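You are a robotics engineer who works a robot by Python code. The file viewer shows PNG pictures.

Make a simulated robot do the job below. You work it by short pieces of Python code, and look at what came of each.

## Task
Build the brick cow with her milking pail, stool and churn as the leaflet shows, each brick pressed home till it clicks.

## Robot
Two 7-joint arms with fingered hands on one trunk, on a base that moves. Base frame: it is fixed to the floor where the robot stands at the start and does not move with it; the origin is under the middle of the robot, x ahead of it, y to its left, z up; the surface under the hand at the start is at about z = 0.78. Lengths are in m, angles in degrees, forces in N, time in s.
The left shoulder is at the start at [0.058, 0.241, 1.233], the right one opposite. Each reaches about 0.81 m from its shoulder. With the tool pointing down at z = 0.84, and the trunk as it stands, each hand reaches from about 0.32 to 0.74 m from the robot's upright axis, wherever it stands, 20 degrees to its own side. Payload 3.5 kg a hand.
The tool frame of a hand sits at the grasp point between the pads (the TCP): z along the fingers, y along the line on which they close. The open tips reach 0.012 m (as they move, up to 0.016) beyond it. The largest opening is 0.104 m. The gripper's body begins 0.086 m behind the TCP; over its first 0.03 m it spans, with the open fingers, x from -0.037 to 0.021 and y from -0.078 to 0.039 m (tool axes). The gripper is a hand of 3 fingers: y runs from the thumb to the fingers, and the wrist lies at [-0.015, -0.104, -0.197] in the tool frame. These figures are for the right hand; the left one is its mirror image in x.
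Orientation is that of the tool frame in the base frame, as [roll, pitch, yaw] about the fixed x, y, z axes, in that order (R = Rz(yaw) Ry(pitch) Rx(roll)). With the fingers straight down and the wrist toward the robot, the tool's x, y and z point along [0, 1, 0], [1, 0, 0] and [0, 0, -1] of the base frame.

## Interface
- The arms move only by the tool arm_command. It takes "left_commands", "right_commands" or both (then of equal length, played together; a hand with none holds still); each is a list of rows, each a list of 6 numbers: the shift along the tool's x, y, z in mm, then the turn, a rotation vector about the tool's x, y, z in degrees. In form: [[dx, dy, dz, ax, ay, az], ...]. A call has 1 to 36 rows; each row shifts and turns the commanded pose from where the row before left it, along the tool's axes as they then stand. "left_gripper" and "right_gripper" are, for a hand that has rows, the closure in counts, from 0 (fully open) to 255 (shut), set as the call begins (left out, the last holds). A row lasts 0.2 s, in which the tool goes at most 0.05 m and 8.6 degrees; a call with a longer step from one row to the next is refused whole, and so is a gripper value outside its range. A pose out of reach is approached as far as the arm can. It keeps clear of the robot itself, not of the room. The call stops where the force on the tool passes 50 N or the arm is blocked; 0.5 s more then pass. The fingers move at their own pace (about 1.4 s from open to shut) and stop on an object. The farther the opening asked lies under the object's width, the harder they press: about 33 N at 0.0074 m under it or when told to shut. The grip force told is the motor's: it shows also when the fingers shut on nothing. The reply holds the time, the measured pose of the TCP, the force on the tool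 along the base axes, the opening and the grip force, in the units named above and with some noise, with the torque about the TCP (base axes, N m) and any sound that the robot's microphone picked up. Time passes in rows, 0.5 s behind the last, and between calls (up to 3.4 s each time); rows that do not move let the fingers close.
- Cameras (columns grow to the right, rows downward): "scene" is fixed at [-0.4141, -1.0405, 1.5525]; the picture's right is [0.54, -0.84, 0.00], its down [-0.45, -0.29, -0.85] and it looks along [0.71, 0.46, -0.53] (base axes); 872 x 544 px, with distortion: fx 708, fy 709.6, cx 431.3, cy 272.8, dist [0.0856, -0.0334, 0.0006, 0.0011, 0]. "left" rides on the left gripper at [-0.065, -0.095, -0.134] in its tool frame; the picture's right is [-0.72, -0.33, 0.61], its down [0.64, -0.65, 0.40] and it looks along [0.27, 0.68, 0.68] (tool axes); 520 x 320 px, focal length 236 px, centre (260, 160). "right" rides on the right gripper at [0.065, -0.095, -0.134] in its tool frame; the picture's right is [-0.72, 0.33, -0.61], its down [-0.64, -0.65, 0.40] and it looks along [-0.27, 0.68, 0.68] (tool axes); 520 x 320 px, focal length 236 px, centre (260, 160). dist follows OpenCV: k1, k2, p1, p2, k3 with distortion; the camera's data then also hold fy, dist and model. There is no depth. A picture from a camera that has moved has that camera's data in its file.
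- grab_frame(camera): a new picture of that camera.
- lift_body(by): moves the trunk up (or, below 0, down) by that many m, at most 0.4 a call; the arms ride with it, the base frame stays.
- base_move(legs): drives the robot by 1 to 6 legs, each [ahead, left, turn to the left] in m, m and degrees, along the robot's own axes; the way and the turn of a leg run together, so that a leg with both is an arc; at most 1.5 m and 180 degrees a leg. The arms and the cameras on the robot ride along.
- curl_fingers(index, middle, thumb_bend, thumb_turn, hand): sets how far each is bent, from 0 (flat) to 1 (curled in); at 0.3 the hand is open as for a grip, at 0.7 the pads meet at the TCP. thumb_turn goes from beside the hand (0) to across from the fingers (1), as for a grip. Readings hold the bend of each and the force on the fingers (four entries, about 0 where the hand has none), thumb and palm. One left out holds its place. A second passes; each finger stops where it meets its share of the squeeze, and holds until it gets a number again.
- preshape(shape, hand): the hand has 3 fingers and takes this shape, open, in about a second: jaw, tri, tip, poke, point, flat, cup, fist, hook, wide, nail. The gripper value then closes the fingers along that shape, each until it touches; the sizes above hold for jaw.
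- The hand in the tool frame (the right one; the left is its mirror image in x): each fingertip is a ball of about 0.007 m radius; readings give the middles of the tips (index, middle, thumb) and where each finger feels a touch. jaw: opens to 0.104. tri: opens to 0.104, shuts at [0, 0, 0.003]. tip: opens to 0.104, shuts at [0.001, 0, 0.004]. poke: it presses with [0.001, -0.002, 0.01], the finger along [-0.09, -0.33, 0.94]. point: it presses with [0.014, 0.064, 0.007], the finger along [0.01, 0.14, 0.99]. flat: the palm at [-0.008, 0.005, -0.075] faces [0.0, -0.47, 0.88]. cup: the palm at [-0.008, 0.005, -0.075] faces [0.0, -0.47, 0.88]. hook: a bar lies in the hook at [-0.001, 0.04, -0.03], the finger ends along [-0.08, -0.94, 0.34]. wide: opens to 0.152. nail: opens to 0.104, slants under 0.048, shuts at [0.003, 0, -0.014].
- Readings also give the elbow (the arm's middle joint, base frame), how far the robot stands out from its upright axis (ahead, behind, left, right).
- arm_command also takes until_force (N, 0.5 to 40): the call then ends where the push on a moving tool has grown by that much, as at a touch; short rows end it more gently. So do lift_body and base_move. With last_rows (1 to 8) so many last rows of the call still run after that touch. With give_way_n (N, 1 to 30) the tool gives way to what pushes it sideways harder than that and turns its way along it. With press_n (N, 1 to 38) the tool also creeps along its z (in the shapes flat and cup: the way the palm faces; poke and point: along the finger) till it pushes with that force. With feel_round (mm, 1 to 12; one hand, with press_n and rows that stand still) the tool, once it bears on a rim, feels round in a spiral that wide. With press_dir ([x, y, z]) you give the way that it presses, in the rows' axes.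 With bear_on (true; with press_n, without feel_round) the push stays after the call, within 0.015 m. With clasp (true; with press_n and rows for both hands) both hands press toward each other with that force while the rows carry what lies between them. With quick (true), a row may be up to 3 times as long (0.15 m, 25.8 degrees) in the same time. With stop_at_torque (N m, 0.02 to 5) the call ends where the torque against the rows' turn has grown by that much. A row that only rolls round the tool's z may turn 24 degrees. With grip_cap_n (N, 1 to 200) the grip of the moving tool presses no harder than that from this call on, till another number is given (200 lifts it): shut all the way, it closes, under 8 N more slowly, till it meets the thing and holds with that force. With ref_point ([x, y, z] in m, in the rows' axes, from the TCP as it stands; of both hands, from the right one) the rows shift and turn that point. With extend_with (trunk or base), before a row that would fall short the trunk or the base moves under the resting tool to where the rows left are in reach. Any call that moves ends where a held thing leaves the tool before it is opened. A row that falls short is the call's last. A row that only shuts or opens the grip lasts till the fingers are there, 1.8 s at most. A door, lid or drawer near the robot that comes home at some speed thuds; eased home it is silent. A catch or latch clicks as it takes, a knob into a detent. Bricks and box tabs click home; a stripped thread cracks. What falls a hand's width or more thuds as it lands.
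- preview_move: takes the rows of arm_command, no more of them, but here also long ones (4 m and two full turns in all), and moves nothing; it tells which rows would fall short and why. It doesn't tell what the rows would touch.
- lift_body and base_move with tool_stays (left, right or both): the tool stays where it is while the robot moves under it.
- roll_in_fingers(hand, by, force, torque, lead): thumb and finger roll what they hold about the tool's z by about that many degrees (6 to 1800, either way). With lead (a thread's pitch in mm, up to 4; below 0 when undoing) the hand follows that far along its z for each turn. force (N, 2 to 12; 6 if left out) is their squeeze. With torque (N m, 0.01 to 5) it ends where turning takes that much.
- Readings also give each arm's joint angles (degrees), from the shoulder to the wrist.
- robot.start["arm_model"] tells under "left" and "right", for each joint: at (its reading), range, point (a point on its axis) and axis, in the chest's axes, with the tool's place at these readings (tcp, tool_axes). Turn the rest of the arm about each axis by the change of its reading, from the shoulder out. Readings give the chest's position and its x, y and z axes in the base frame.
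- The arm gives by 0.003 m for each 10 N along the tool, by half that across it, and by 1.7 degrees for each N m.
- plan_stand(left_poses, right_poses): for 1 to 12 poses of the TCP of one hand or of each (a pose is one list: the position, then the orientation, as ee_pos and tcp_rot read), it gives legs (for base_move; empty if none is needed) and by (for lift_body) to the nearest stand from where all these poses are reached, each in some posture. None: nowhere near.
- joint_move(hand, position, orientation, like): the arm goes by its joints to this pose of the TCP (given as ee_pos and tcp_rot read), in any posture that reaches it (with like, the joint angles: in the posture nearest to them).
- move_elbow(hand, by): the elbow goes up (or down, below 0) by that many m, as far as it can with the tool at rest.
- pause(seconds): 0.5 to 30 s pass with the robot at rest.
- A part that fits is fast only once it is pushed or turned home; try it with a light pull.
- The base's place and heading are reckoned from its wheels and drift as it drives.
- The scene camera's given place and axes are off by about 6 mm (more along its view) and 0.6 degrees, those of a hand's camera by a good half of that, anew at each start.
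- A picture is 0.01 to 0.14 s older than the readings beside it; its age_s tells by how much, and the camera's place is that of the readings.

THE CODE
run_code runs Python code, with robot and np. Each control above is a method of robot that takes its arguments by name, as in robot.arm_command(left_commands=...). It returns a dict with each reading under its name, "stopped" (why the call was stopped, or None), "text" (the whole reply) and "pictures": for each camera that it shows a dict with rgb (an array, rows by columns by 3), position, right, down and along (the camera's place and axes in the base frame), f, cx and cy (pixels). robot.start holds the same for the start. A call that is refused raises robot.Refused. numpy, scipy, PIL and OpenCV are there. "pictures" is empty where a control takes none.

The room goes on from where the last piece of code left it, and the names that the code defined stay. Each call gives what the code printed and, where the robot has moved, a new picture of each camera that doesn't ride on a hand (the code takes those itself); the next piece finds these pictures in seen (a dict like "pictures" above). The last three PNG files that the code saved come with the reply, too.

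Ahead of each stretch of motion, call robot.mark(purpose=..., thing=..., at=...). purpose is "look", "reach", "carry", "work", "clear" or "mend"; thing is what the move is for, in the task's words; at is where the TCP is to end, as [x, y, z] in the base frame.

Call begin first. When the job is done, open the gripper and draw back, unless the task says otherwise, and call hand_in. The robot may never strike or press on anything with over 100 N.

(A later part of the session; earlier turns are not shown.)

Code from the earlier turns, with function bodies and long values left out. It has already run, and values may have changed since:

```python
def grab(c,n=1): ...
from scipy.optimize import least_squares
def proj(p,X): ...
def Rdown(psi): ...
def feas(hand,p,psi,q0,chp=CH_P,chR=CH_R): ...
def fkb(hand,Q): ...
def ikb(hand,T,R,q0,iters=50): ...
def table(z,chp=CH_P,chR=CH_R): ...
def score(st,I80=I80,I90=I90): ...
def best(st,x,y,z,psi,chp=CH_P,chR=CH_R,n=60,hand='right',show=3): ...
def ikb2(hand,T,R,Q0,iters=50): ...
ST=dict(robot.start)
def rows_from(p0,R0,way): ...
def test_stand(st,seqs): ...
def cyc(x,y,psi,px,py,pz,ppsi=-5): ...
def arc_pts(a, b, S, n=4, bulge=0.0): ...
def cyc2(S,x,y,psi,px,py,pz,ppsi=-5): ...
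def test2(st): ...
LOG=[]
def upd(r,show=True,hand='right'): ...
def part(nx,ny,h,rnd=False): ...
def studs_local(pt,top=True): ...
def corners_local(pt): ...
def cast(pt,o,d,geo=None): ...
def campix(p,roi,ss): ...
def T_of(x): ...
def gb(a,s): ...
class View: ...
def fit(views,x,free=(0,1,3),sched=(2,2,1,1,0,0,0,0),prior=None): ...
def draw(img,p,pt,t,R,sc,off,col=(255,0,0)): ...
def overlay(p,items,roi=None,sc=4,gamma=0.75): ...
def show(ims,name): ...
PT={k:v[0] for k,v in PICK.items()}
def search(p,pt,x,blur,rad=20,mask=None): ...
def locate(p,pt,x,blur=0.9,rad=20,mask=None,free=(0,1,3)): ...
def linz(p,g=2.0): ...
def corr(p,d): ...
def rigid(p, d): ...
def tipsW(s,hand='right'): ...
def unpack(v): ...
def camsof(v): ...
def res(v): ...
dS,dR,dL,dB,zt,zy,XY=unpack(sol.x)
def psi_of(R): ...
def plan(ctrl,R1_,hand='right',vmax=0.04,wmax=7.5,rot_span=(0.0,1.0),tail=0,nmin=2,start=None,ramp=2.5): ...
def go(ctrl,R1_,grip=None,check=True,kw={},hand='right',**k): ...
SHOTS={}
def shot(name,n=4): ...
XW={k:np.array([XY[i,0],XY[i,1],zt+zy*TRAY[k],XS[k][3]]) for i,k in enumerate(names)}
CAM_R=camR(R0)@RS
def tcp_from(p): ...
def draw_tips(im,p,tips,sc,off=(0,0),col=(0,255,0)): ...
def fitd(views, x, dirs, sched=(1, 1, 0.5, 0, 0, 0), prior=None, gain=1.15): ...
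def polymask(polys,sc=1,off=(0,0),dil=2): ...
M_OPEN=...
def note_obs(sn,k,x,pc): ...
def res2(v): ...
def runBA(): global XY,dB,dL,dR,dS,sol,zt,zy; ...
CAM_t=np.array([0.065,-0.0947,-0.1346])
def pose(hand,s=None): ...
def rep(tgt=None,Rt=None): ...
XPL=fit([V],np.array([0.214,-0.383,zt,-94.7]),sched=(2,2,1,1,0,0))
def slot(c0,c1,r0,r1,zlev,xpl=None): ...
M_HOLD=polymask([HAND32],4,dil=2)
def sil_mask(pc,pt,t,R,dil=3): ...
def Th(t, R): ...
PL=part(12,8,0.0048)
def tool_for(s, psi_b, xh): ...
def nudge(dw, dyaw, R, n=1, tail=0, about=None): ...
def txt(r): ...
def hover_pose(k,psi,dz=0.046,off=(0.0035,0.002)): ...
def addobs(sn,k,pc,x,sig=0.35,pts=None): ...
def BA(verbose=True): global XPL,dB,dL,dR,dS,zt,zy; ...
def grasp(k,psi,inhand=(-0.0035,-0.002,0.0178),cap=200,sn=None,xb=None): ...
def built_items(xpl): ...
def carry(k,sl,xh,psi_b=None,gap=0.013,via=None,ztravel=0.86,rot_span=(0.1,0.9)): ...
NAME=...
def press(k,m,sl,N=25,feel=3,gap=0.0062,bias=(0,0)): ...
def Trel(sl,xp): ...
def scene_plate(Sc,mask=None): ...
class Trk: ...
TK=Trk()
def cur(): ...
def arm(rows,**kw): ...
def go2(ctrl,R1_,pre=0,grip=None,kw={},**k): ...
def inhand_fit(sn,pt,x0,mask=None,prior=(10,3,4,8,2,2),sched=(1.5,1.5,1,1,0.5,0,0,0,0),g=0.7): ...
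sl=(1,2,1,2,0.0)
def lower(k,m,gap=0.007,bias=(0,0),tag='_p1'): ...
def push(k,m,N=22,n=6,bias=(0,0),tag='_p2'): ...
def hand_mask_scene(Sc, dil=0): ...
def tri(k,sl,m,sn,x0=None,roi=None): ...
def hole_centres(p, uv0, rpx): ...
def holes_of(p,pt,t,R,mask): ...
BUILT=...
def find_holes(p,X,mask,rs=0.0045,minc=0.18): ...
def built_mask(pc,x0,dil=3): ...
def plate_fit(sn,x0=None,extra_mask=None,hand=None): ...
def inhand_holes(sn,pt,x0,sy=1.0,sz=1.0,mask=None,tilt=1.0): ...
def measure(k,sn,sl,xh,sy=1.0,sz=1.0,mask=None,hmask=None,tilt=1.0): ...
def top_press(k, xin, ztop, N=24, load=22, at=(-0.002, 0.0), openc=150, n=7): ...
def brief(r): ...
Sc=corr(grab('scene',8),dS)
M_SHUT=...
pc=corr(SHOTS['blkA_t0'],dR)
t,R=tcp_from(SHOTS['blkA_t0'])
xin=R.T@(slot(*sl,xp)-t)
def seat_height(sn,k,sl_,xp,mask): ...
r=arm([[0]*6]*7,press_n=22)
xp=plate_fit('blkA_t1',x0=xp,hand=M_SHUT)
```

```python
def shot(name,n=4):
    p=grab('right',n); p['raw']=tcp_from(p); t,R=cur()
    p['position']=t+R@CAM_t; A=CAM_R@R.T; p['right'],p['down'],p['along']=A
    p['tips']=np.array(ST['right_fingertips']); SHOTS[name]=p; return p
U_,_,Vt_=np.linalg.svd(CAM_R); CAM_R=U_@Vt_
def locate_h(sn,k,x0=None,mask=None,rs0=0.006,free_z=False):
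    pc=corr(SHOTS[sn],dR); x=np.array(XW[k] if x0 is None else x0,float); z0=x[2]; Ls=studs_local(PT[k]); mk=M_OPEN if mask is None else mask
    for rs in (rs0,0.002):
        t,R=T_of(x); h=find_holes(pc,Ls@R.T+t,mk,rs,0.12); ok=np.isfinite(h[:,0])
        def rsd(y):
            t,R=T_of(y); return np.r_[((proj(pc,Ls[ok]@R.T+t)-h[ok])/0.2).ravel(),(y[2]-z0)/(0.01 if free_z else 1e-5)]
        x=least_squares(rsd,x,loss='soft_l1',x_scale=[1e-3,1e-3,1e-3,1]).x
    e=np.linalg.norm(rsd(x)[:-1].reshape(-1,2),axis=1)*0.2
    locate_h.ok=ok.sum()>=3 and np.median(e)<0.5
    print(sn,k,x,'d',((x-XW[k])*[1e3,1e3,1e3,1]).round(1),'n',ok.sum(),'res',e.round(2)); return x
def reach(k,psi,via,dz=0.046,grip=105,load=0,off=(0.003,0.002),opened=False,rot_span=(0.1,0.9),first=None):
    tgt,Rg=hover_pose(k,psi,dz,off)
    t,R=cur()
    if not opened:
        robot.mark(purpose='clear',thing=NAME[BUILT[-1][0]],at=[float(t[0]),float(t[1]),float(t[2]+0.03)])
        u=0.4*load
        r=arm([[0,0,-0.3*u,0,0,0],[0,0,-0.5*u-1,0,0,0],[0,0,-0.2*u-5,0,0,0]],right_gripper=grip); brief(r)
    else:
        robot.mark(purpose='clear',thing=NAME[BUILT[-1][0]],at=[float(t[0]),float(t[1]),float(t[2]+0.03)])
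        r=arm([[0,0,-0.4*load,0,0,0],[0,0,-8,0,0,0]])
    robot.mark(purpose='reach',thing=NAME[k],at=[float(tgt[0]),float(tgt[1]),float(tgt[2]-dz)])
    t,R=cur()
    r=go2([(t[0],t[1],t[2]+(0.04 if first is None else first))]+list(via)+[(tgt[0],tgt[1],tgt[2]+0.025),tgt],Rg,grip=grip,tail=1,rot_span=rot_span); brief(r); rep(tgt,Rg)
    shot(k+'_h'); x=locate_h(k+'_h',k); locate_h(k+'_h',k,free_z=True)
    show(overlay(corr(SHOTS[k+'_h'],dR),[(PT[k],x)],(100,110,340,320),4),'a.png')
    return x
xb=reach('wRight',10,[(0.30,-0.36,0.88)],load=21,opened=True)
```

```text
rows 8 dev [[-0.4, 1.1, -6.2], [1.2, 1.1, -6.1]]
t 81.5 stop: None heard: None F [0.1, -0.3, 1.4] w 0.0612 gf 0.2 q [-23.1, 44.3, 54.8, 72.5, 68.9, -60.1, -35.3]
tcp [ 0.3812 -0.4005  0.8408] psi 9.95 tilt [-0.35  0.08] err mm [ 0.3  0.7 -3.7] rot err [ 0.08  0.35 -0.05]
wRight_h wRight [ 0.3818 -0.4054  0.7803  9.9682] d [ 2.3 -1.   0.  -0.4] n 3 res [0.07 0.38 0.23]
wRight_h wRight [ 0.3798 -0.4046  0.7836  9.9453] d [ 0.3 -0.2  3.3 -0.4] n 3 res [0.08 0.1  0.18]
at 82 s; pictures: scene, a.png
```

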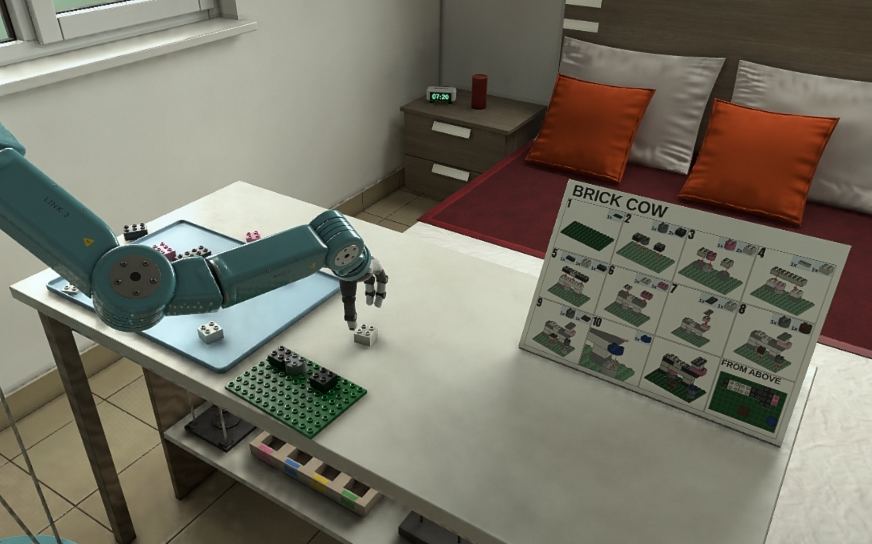

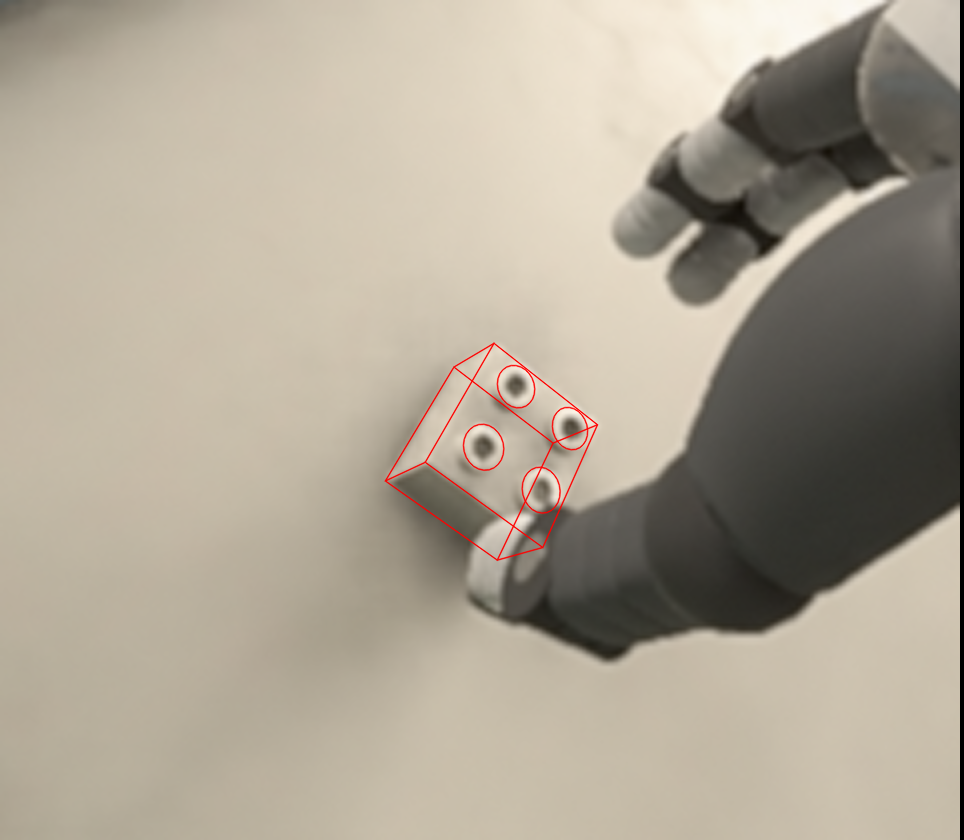

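```python
def arm(rows,**kw):
    loaded=np.linalg.norm(ST['right_contact_force'])>3
    r=upd(robot.arm_command(right_commands=rows,**kw),show=False); arm.dev=None
    if r['stopped'] or loaded or 'press_n' in kw or 'extend_with' in kw: TK.reset()
    else:
        TK.move(rows); pred=TK.get()[0]; TK.add()
        dv=np.array([(a[0]-pred)*1000 for a in TK.samples[-2:]]); arm.dev=dv.round(1).tolist()
        if np.abs(dv.mean(0)).max()>2.2: TK.samples=TK.samples[-2:]
    return r
TK.reset(); shot('wRight_h'); xb=locate_h('wRight_h','wRight')
def grasp(k,psi,xb,inhand=(-0.0025,-0.0025,0.0178),cap=200,ixh=None):
    t,R=cur(); per=90
    psi=xb[3]+per*np.round((psi-xb[3])/per); Rg=Rdown(psi)
    tg=xb[:3]-Rg@np.array(inhand)
    r=go2([(tg[0],tg[1],tg[2]+0.5*(t[2]-tg[2])),(tg[0],tg[1],tg[2]+0.008),tg],Rg,vmax=0.022,rot_span=(0,0.6)); brief(r); rep(tg,Rg)
    shot(k+'_g0',3)
    r=arm([[0]*6],right_gripper=255,grip_cap_n=cap); brief(r); t,R=cur()
    shot(k+'_g1',4)
    zin=t[2]-xb[2]; tc=r.get('right_touch'); yin=inhand[1]
    if tc and all(a is not None for a in tc) and not PT[k]['rnd']: yin=((tc[0][1]+tc[1][1])/2+tc[2][1])/2-0.0004
    print('  expected in-hand y,z',round(yin*1000,1),round(zin*1000,1),'dev',arm.dev)
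    xh=inhand_holes(k+'_g1',PT[k],np.array([inhand[0],yin,zin,0,0,0]),0.7,0.6)
    t,R=tcp_from(SHOTS[k+'_g1']); grasp.im=overlay(corr(SHOTS[k+'_g1'],dR),[(PT[k],Th(t,R)(xh))],(140,120,330,310),5,gamma=0.7)
    return xh
xh=grasp('wRight',10,xb)
HB=0.0195
LV=[0,HB,2*HB,3*HB,4*HB,5*HB,6*HB]
sl=(7,8,1,2,LV[1])
carry('wRight',sl,xh,gap=0.014,via=[(0.36,-0.405,0.865),(0.27,-0.42,0.87)])
m=measure('wRight','wRight_p0',sl,xh,0.7,0.4); show([grasp.im,m['im']],'a.png')
```

```text
wRight_h wRight [ 0.3803 -0.4043  0.7803  9.9246] d [ 0.8  0.1  0.  -0.4] n 3 res [0.06 0.13 0.2 ]
  rows 4 dev [[-0.4, 1.2, -0.5], [1.1, 0.2, -1.5]]
t 82.7 stop: None heard: None F [0.1, 1.0, -0.6] w 0.0612 gf 0.0 q [-18.5, 43.1, 50.9, 64.8, 69.9, -55.7, -41.9]
tcp [ 0.3826 -0.4011  0.7976] psi 9.98 tilt [-0.04  0.22] err mm [ 0.2  0.4 -0.5] rot err [0.22 0.04 0.05]
t 85.0 stop: None heard: None F [0.0, 0.0, 0.7] w 0.0207 gf 32.7 q [-18.4, 43.1, 50.9, 64.8, 69.9, -55.7, -41.9]
  touch [[11.4, 11.0, 3.9], [-10.6, 14.8, 4.1], [-1.1, -20.2, 2.5]] ff [19.7, 13.8, 0.0, 0.0, 33.7, 0.1]
  expected in-hand y,z -4.0 17.1 dev [[-0.6, 0.9, -0.0], [0.9, -0.3, -1.1]]
wRight_g1 in hand [-1.73 -2.72 16.72 -7.98  0.33  0.57] n 3 res [0.17 0.18 0.08]
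  rows 9 dev [[-0.9, -0.7, 0.0], [-1.4, -1.8, -0.6]]
t 87.0 stop: None heard: None F [0.7, -0.3, -0.5] w 0.0203 gf 32.5 q [-38.1, 19.9, 69.0, 98.6, 57.1, -58.1, -15.4]
  touch [[2.2, 14.3, 4.4], [-11.0, 15.4, 4.0], [-2.9, -16.8, 2.1]] ff [22.2, 11.7, 0.0, 0.0, 33.8, 0.0]
tcp [ 0.2423 -0.4255  0.8352] psi -11.89 tilt [ 0.29 -0.  ] err mm [-0.6 -0.7 -0.2] rot err [-0.   -0.29 -0.02]
wRight_p0 in hand [-4.83 -1.73 16.59 -2.33  0.51  0.57] n 3 res [0.08 0.08 0.06]
wRight_p0 plate [  0.2104  -0.3904   0.7819 -93.8509   0.0674   0.0226] n 40 med px 0.16 out 0
brick-slot mm [-0.5 -5.3 12.3] yaw -5.7 slot in hand [ 0.6 -2.5 28.9]
at 87 s; pictures: scene, a.png
```

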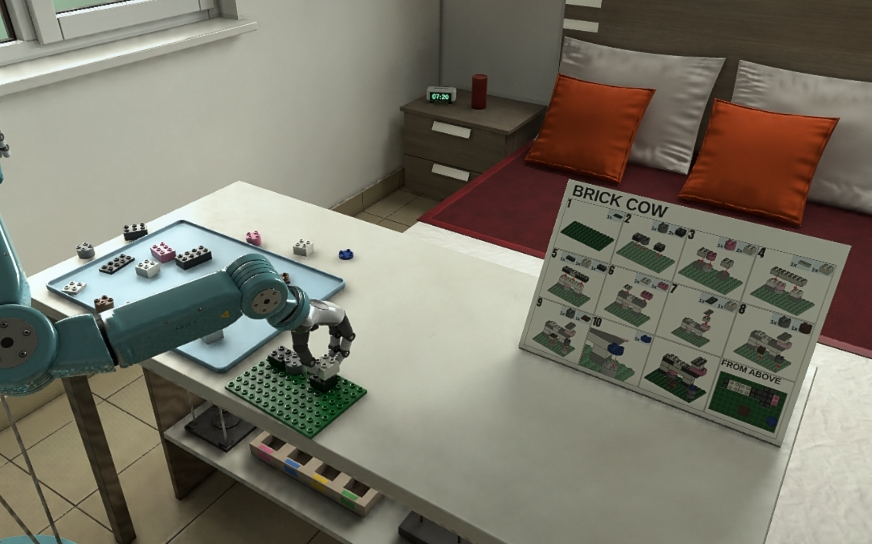

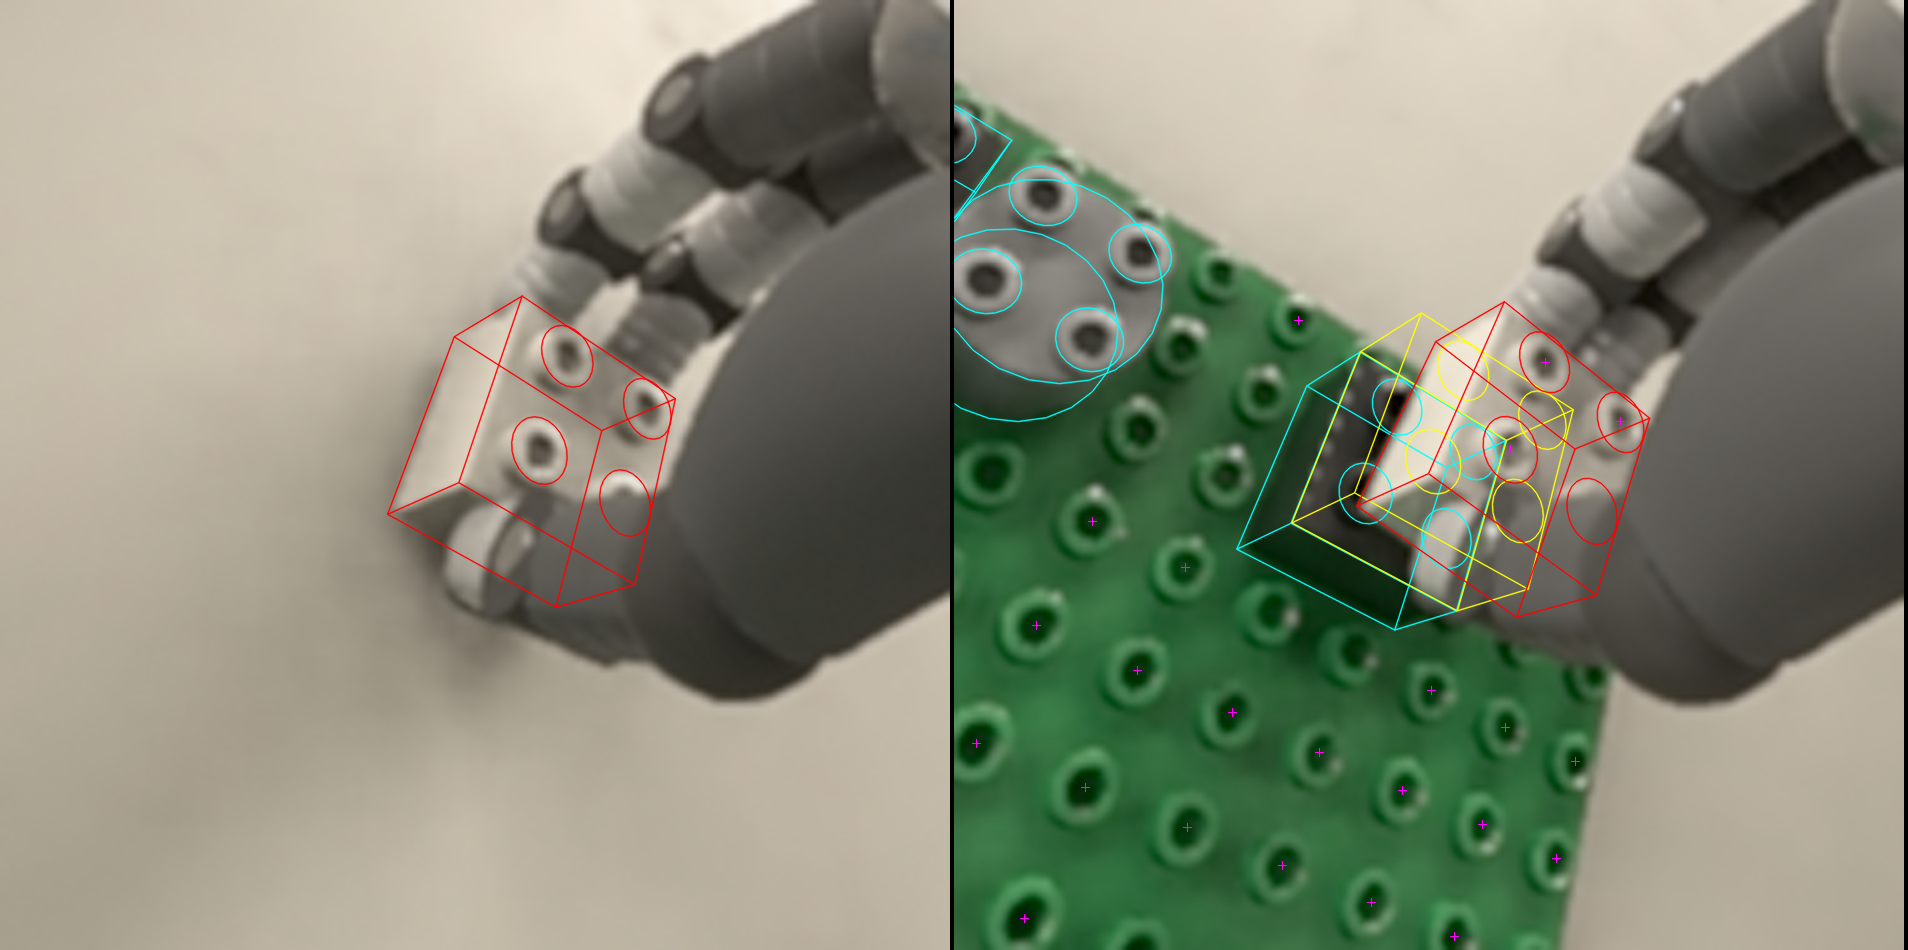

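```python
XPL[[0,1,3]]=m['xp'][[0,1,3]]
lower('wRight',m,gap=0.0068)
m=measure('wRight','wRight_p1',sl,m['xh']*[1,1,1,1,0,0],1.5,0.3); show(m['im'],'a.png')
```

```text
t 87.7 stop: None heard: None F [-0.5, -0.2, -0.8] w 0.0203 gf 33.1 q [-38.9, 20.7, 68.1, 96.8, 62.1, -57.5, -22.5]
  touch [[2.7, 13.9, 4.5], [-11.9, 14.0, 4.5], [-2.2, -17.4, 2.6]] ff [22.5, 10.8, 0.0, 0.0, 33.1, 0.0]
  dev [[-0.1, -0.8, -1.1], [0.6, 0.1, -0.4]]
wRight_p1 in hand [-4.54 -2.03 16.64 -0.68  0.46  0.24] n 3 res [0.14 0.15 0.14]
wRight_p1 plate [  0.2099  -0.3907   0.781  -93.8728   0.0689  -0.0477] n 39 med px 0.16 out 0
brick-slot mm [0.3 0.5 7.4] yaw -1.7 slot in hand [-5.  -2.4 24. ]
at 88 s; pictures: scene, a.png
```

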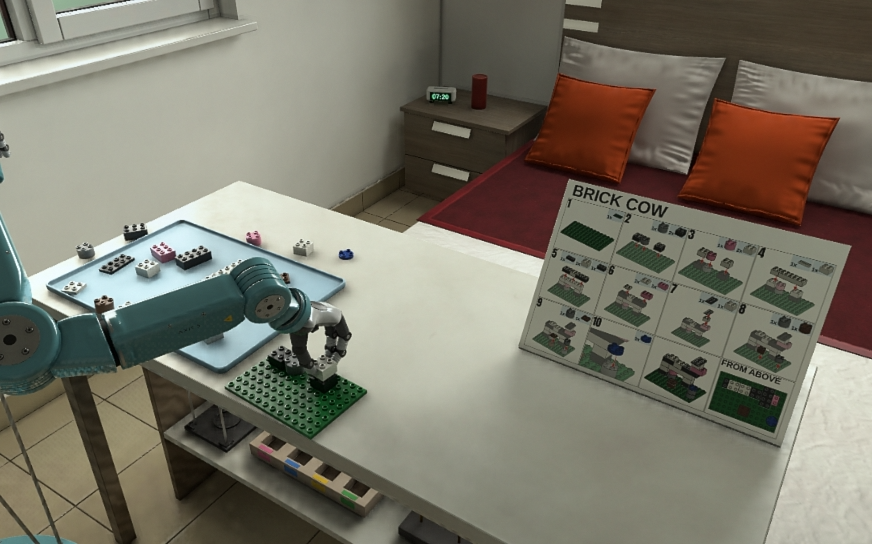

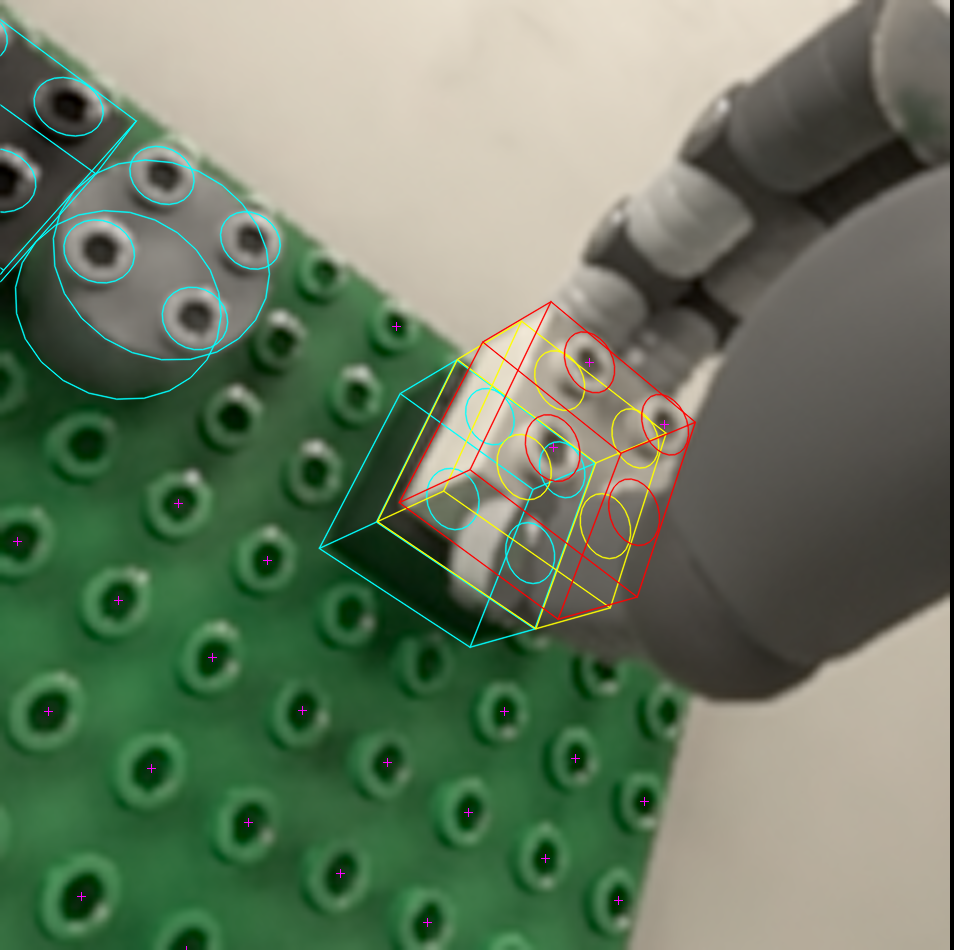

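```python
r=push('wRight',m,N=22,n=7)
m2=measure('wRight','wRight_p2',sl,m['xh']*[1,1,1,1,0,0],1.5,1.0); show(m2['im'],'a.png')
```

```text
t 89.3 stop: None heard: click F [-2.0, -0.5, 21.5] w 0.0208 gf 33.3 q [-38.4, 21.0, 67.3, 94.4, 63.6, -56.0, -26.2]
  touch [[2.8, 12.9, 3.3], [-10.6, 13.4, 1.8], [-1.7, -18.4, 2.2]] ff [21.2, 11.2, 0.0, 0.0, 35.7, 0.1]
  meanF [-3.18, 0.07, 15.65] torque [-0.02, 0.12, 0.06]
tcp [ 0.2433 -0.421   0.8209] psi -4.65 tilt [ 0.98 -0.31]
wRight_p2 in hand [-5.46 -1.93 16.48  0.91  0.04 -0.77] n 3 res [0.36 0.28 0.11]
wRight_p2 plate [  0.2109  -0.3916   0.7804 -94.1279   0.1442  -0.0058] n 39 med px 0.18 out 0
brick-slot mm [ 0.8 -0.8 -0.4] yaw -1.5 slot in hand [-5.  -2.8 16. ]
at 89 s; pictures: scene, a.png
```

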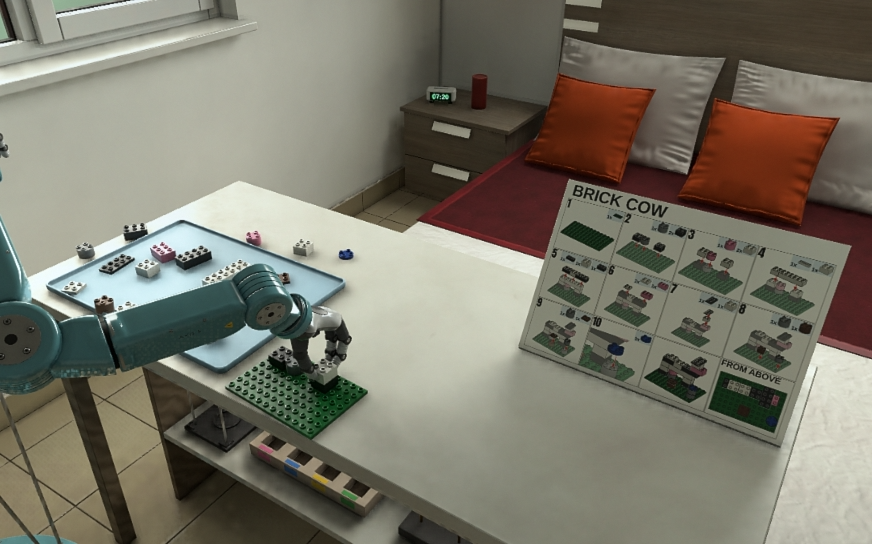

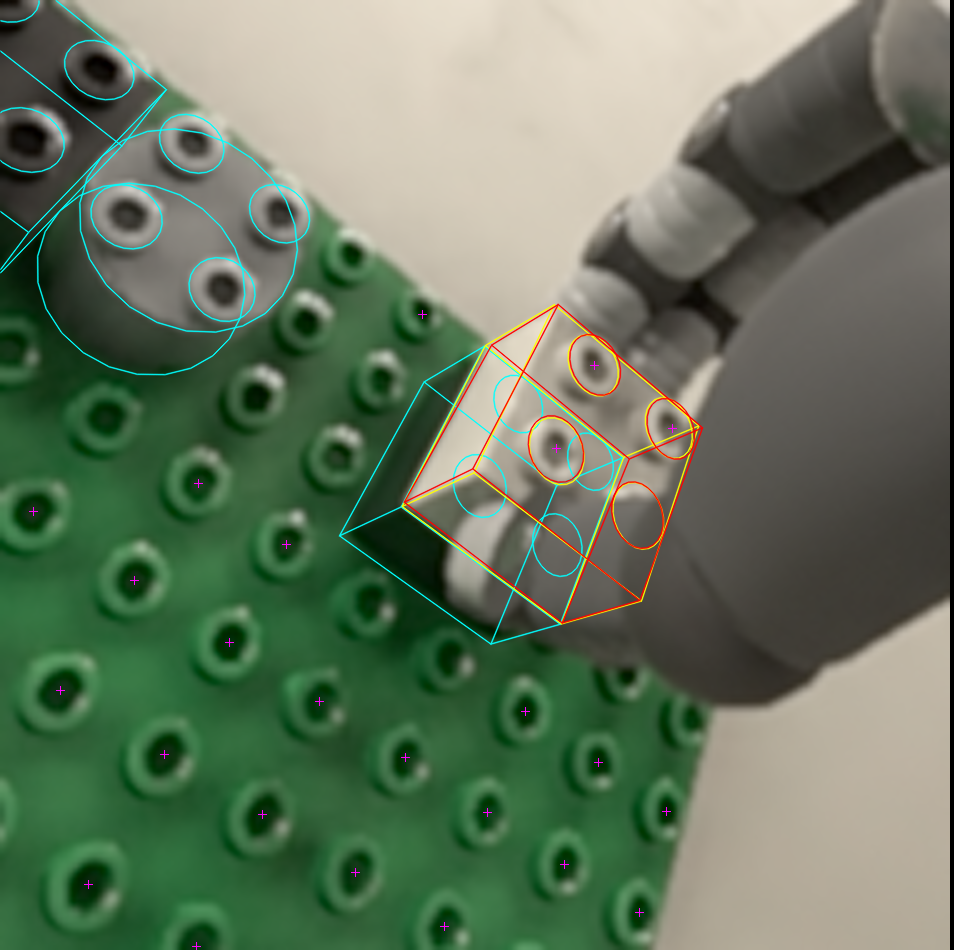

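```python
BUILT.append(('wRight',)+sl); XPL[[0,1,3]]=m2['xp'][[0,1,3]]
for k in PT:
    if abs(PT[k]['h']-0.0192)<1e-6: PT[k]['h']=0.0194
xb=reach('wNear',-15.3,[(0.27,-0.37,0.88),(0.27,-0.22,0.875)],load=21.5,first=0.045)
```

```text
t 90.4 stop: None heard: None F [0.3, -0.4, 0.3] w 0.0442 gf 0.1 q [-39.2, 21.4, 67.7, 95.4, 63.6, -57.4, -24.9]
  rows 11 dev [[-1.4, -0.8, -3.7], [-0.7, -1.1, -1.6]]
t 93.0 stop: None heard: None F [-0.1, -0.3, 0.2] w 0.0598 gf 0.0 q [-39.8, 13.4, 32.8, 140.6, 10.2, -71.3, 37.4]
tcp [ 0.2338 -0.1763  0.8471] psi -14.94 tilt [ 0.12 -0.11] err mm [-1.  -1.  -2.6] rot err [-0.11 -0.12  0.36]
wNear_h wNear [ 0.2352 -0.1752  0.7856 75.4427] d [ 3.1  2.6 -0.   1.3] n 4 res [0.17 0.13 0.24 0.16]
wNear_h wNear [ 0.2354 -0.1754  0.7851 75.4444] d [ 3.3  2.3 -0.5  1.3] n 4 res [0.16 0.16 0.2  0.19]
at 93 s; pictures: scene, a.png
```

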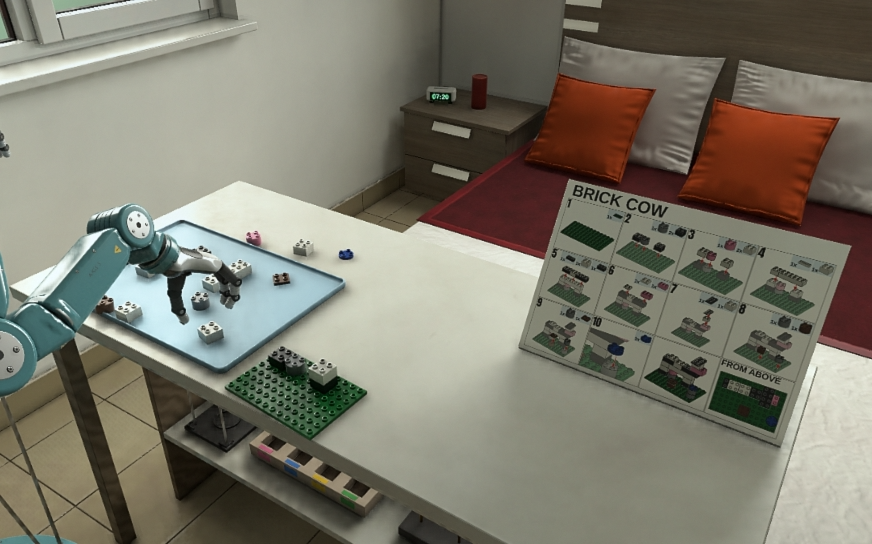

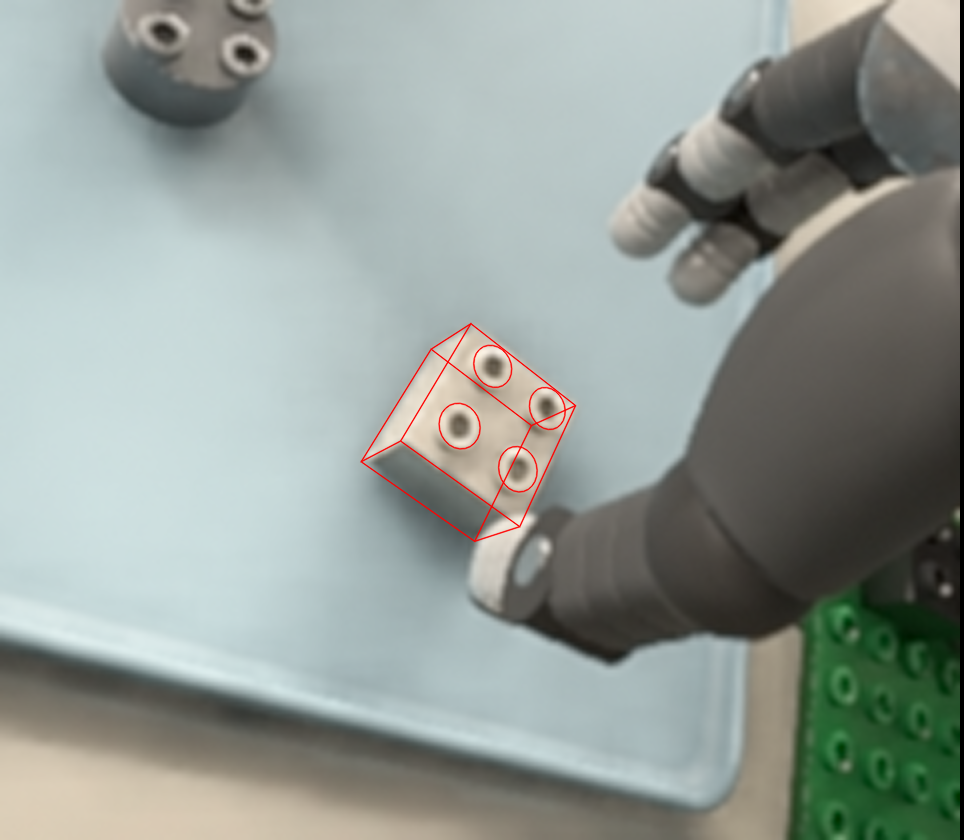

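```python
def ytouch(k,xh):
    x=np.array(xh,float); x[4:]=0; tc=ST.get('right_touch')
    if tc and all(a is not None for a in tc) and not PT[k]['rnd']: x[1]=0.5*x[1]+0.5*(((tc[0][1]+tc[1][1])/2+tc[2][1])/2-0.0005)
    return x
def nominal(xh,w=0.6):
    x=np.array(xh,float); x[3]=(1-w)*x[3]+w*(-1.5); x[4:]=0; return x
xh=grasp('wNear',-15,xb)
sl=(1,2,1,2,LV[1])
carry('wNear',sl,nominal(xh),gap=0.014,via=[(0.245,-0.20,0.862),(0.255,-0.31,0.868)])
m=measure('wNear','wNear_p0',sl,ytouch('wNear',xh),0.7,0.5); im0=m['im']
assert np.abs(m['d'][:2]).max()<0.008 and abs(m['dy'])<10
XPL[[0,1,3]]=m['xp'][[0,1,3]]
lower('wNear',m,gap=0.0068)
m=measure('wNear','wNear_p1',sl,ytouch('wNear',m['xh']),0.7,0.5); show([im0,m['im']],'a.png')
```

```text
rows 5 dev [[0.8, 1.0, 2.3], [0.7, 0.3, 2.6]]
t 94.4 stop: None heard: None F [-1.0, 0.4, 0.7] w 0.0598 gf 0.2 q [-37.4, 11.2, 28.6, 133.0, 5.8, -64.6, 36.7]
tcp [ 0.239  -0.1727  0.8059] psi -14.96 tilt [ 0.07 -0.03] err mm [0.7 0.6 2.5] rot err [-0.03 -0.07 -0.4 ]
t 96.3 stop: None heard: None F [-0.5, -0.5, 0.3] w 0.0271 gf 33.8 q [-37.4, 11.3, 28.7, 133.1, 5.9, -64.7, 36.7]
  touch [[5.6, 12.9, 3.9], [-11.2, 13.0, 4.1], [-0.6, -18.9, 3.0]] ff [4.4, 0.9, 0.0, 0.0, 5.3, 0.1]
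  expected in-hand y,z -3.4 20.4 dev [[-0.0, 0.3, 0.0], [-0.1, -0.4, 0.3]]
wNear_g1 in hand [-2.73 -3.36 20.48 -1.76  0.04  0.2 ] n 3 res [0.2  0.26 0.05]
  rows 9 dev [[-1.5, 1.4, 0.3], [-0.5, 0.1, 0.5]]
t 98.6 stop: None heard: None F [0.1, -0.2, 0.3] w 0.0198 gf 32.7 q [-49.0, 21.3, 54.9, 116.1, 48.9, -51.0, 5.3]
  touch [[8.3, 13.0, 4.6], [-13.1, 15.2, 4.8], [0.3, -18.5, 3.4]] ff [21.8, 9.3, 0.0, 0.0, 31.2, 0.1]
tcp [ 0.2504 -0.3272  0.8394] psi -5.73 tilt [ 0.08 -0.13] err mm [-0.6  0.5  0.2] rot err [-0.13 -0.08  0.  ]
wNear_p0 in hand [-2.53 -2.11 20.27 -5.94  0.84  0.04] n 3 res [0.1  0.24 0.25]
wNear_p0 plate [  0.2106  -0.392    0.7809 -94.3653   0.0124  -0.0417] n 17 med px 0.17 out 0
brick-slot mm [ 0.5  1.  13.9] yaw 4.6 slot in hand [-3.6 -2.7 34.2]
t 99.5 stop: None heard: None F [-0.4, 0.1, -0.9] w 0.02 gf 33.0 q [-46.4, 19.8, 54.1, 116.0, 43.8, -52.3, 9.5]
  touch [[8.5, 12.7, 4.1], [-12.2, 15.6, 4.5], [0.3, -19.3, 3.3]] ff [22.2, 9.0, 0.1, 0.1, 31.1, 0.1]
  dev [[0.6, 0.9, -1.0], [1.4, -0.4, 0.4]]
wNear_p1 in hand [-2.16 -2.27 20.23 -5.05  1.16  0.09] n 3 res [0.07 0.22 0.31]
wNear_p1 plate [  0.2094  -0.3913   0.782  -94.6303  -0.0049  -0.0265] n 19 med px 0.24 out 0
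brick-slot mm [ 1.1 -0.   5.7] yaw -0.5 slot in hand [-2.3 -3.7 25.9]
at 99 s; pictures: scene, a.png
```

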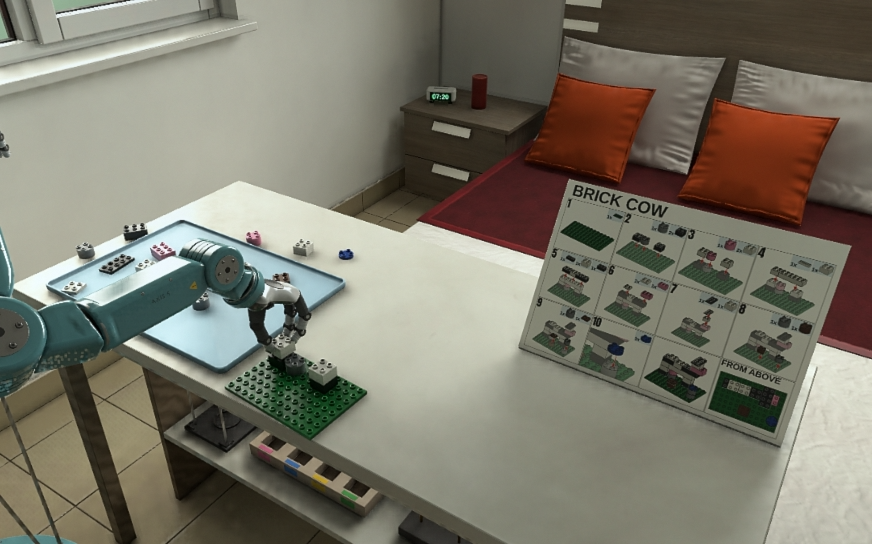

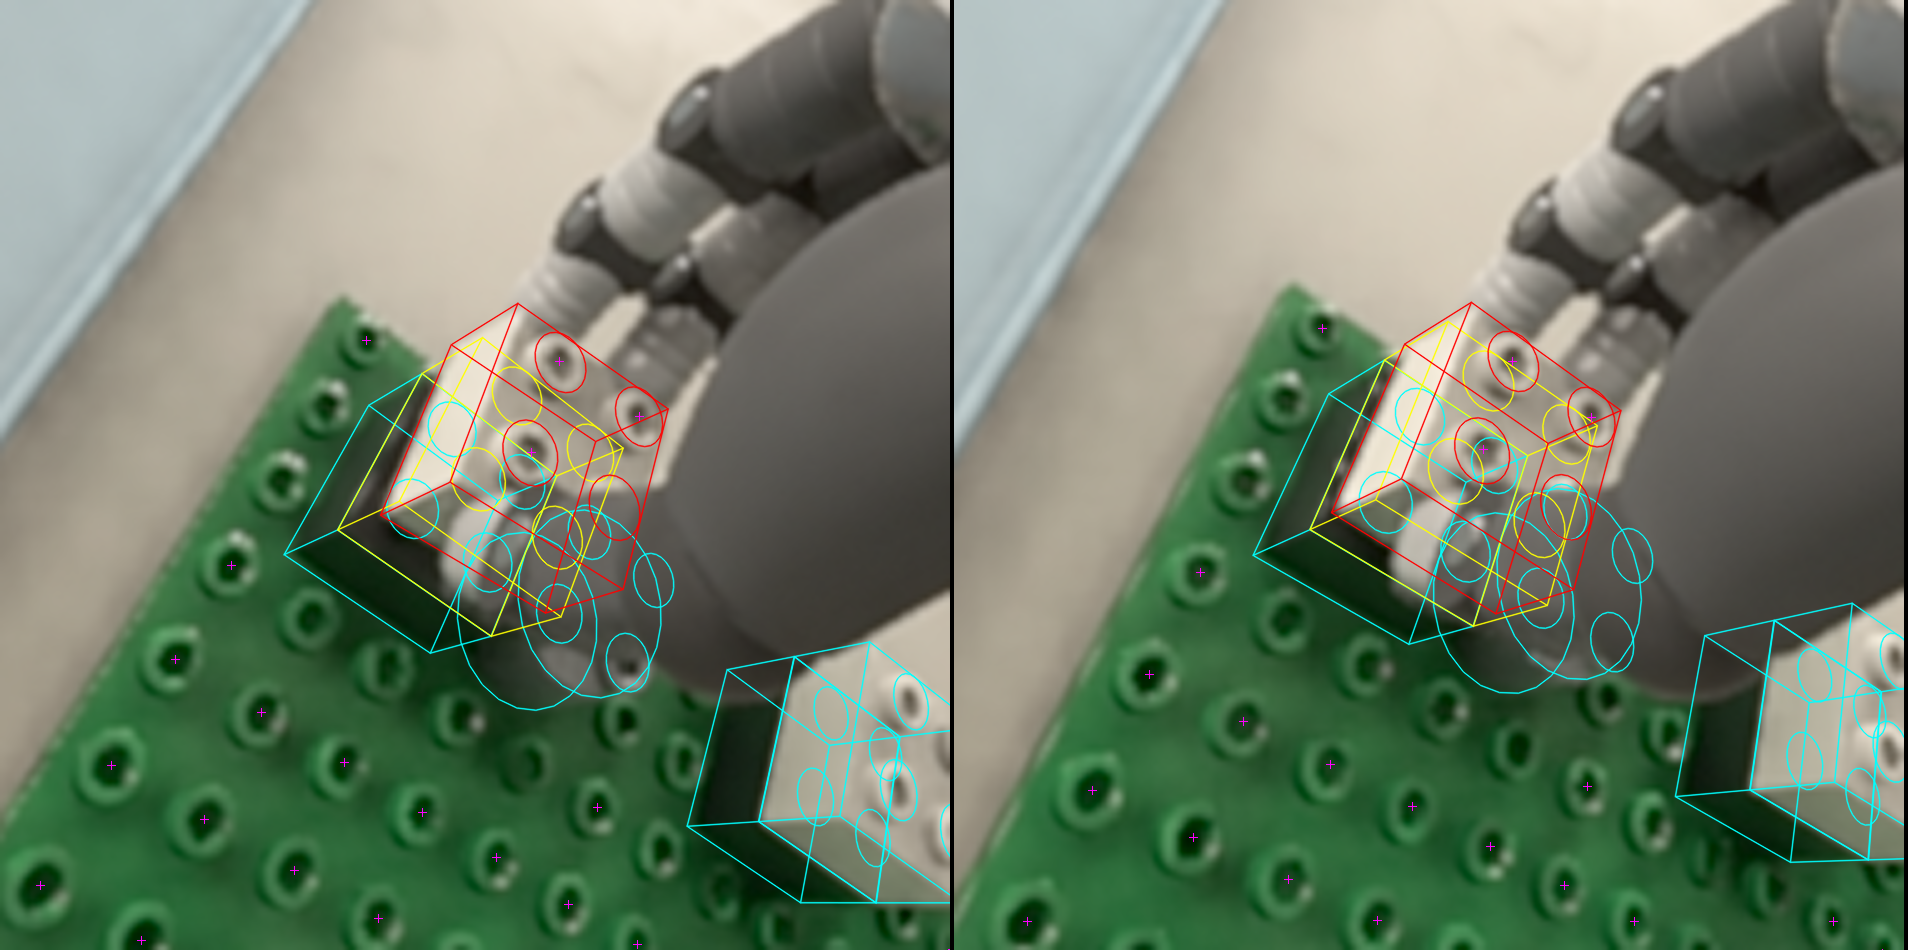

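```python
def model_studs(pc,x):
    # visible stud tops of plate and built bricks, in plate axes
    x0=np.zeros(6); items=[(PL,T_of(x0))]+built_items(x0)
    Ls=np.vstack([studs_local(pt)@R.T+t for pt,(t,R) in items])
    t,R=T_of(x); o=R.T@(pc['position']-t); vis=np.ones(len(Ls),bool)
    for off in ([0.005,0,0],[-0.005,0,0],[0,0.005,0],[0,-0.005,0],[0,0,0]):
        d=Ls+off-o; dist=np.linalg.norm(d,axis=1); d=d/dist[:,None]
        for pt,(tb,Rb) in items[1:]:
            _,dep=cast(pt,Rb.T@(o-tb),d@Rb); vis&=~(dep<dist-0.002)
    return Ls[vis]
def plate_fit(sn,x0=None,extra_mask=None,hand=None):
    p=SHOTS[sn]; pc=corr(p,dR); x=np.r_[XPL,0,0] if x0 is None else np.array(x0,float)
    mk=(M_HOLD if hand is None else hand)
    if extra_mask is not None: mk=mk|extra_mask
    for rs in (0.005,0.003,0.002):
        Ls=model_studs(pc,x)
        t,R=T_of(x); h=find_holes(pc,Ls@R.T+t,mk,rs); ok=np.isfinite(h[:,0])
        def rsd(y):
            t,R=T_of(y); return np.r_[((proj(pc,Ls[ok]@R.T+t)-h[ok])/0.3).ravel(),y[4:]/0.15,(y[2]-XPL[2])/0.0015]
        x=least_squares(rsd,x,loss='cauchy' if rs<0.005 else 'soft_l1',x_scale=[1e-3,1e-3,1e-3,.5,.5,.5]).x
    e=np.linalg.norm(rsd(x)[:-3].reshape(-1,2),axis=1)*0.3; hi=Ls[ok][:,2]>0.015
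    print(sn,'plate',x,'n',ok.sum(),'(on bricks %d, res %s)'%(hi.sum(),np.round(np.median(e[hi]),2) if hi.any() else '-'),'med px',round(float(np.median(e)),2),'out',int((e>1).sum())); plate_fit.h=(Ls[ok],h[ok],e)
    return x
XPL[2]=0.7807
_=measure('wNear','wNear_p0',sl,ytouch('wNear',m['xh']),0.7,0.7)
m=measure('wNear','wNear_p1',sl,ytouch('wNear',m['xh']),0.5,0.8)
r=push('wNear',m,N=22,n=7)
m2=measure('wNear','wNear_p2',sl,m['xh']*[1,1,1,1,0,0],1.5,1.0); show([m['im'],m2['im']],'a.png')
```

```text
wNear_p0 in hand [-2.41 -2.27 20.02 -5.96  0.84  0.06] n 3 res [0.1  0.24 0.26]
wNear_p0 plate [  0.2106  -0.392    0.7809 -94.3815   0.0841  -0.0472] n 32 (on bricks 4, res 0.29) med px 0.22 out 1
brick-slot mm [ 0.3  1.2 14.1] yaw 4.6 slot in hand [-3.6 -2.7 34.1]
wNear_p1 in hand [-2.06 -2.45 20.02 -5.05  1.27  0.1 ] n 3 res [0.06 0.21 0.32]
wNear_p1 plate [  0.2095  -0.3914   0.7818 -94.6353   0.0349  -0.0693] n 32 (on bricks 4, res 0.32) med px 0.27 out 1
brick-slot mm [0.9 0.2 6.1] yaw -0.5 slot in hand [-2.4 -3.6 26.1]
t 101.0 stop: None heard: None F [-2.2, 1.2, 20.4] w 0.0198 gf 32.8 q [-46.0, 19.6, 53.6, 115.3, 43.5, -51.1, 9.1]
  touch [[9.0, 12.8, 3.9], [-12.7, 14.3, 7.3], [-0.5, -18.2, 3.3]] ff [23.8, 10.5, 0.0, 0.0, 36.6, 0.1]
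  meanF [-2.7, 0.81, 19.82] torque [0.06, 0.04, -0.05]
tcp [ 0.2513 -0.3285  0.8289] psi -9.86 tilt [ 0.75 -0.28]
wNear_p2 in hand [-2.43 -1.76 20.   -5.12  0.66  0.28] n 3 res [0.13 0.11 0.21]
wNear_p2 plate [  0.2101  -0.3921   0.7807 -94.3795   0.0109   0.0136] n 31 (on bricks 4, res 0.22) med px 0.19 out 0
brick-slot mm [2.4 0.2 3.8] yaw -0.4 slot in hand [-2.9 -4.3 23.8]
at 101 s; pictures: scene, a.png
```

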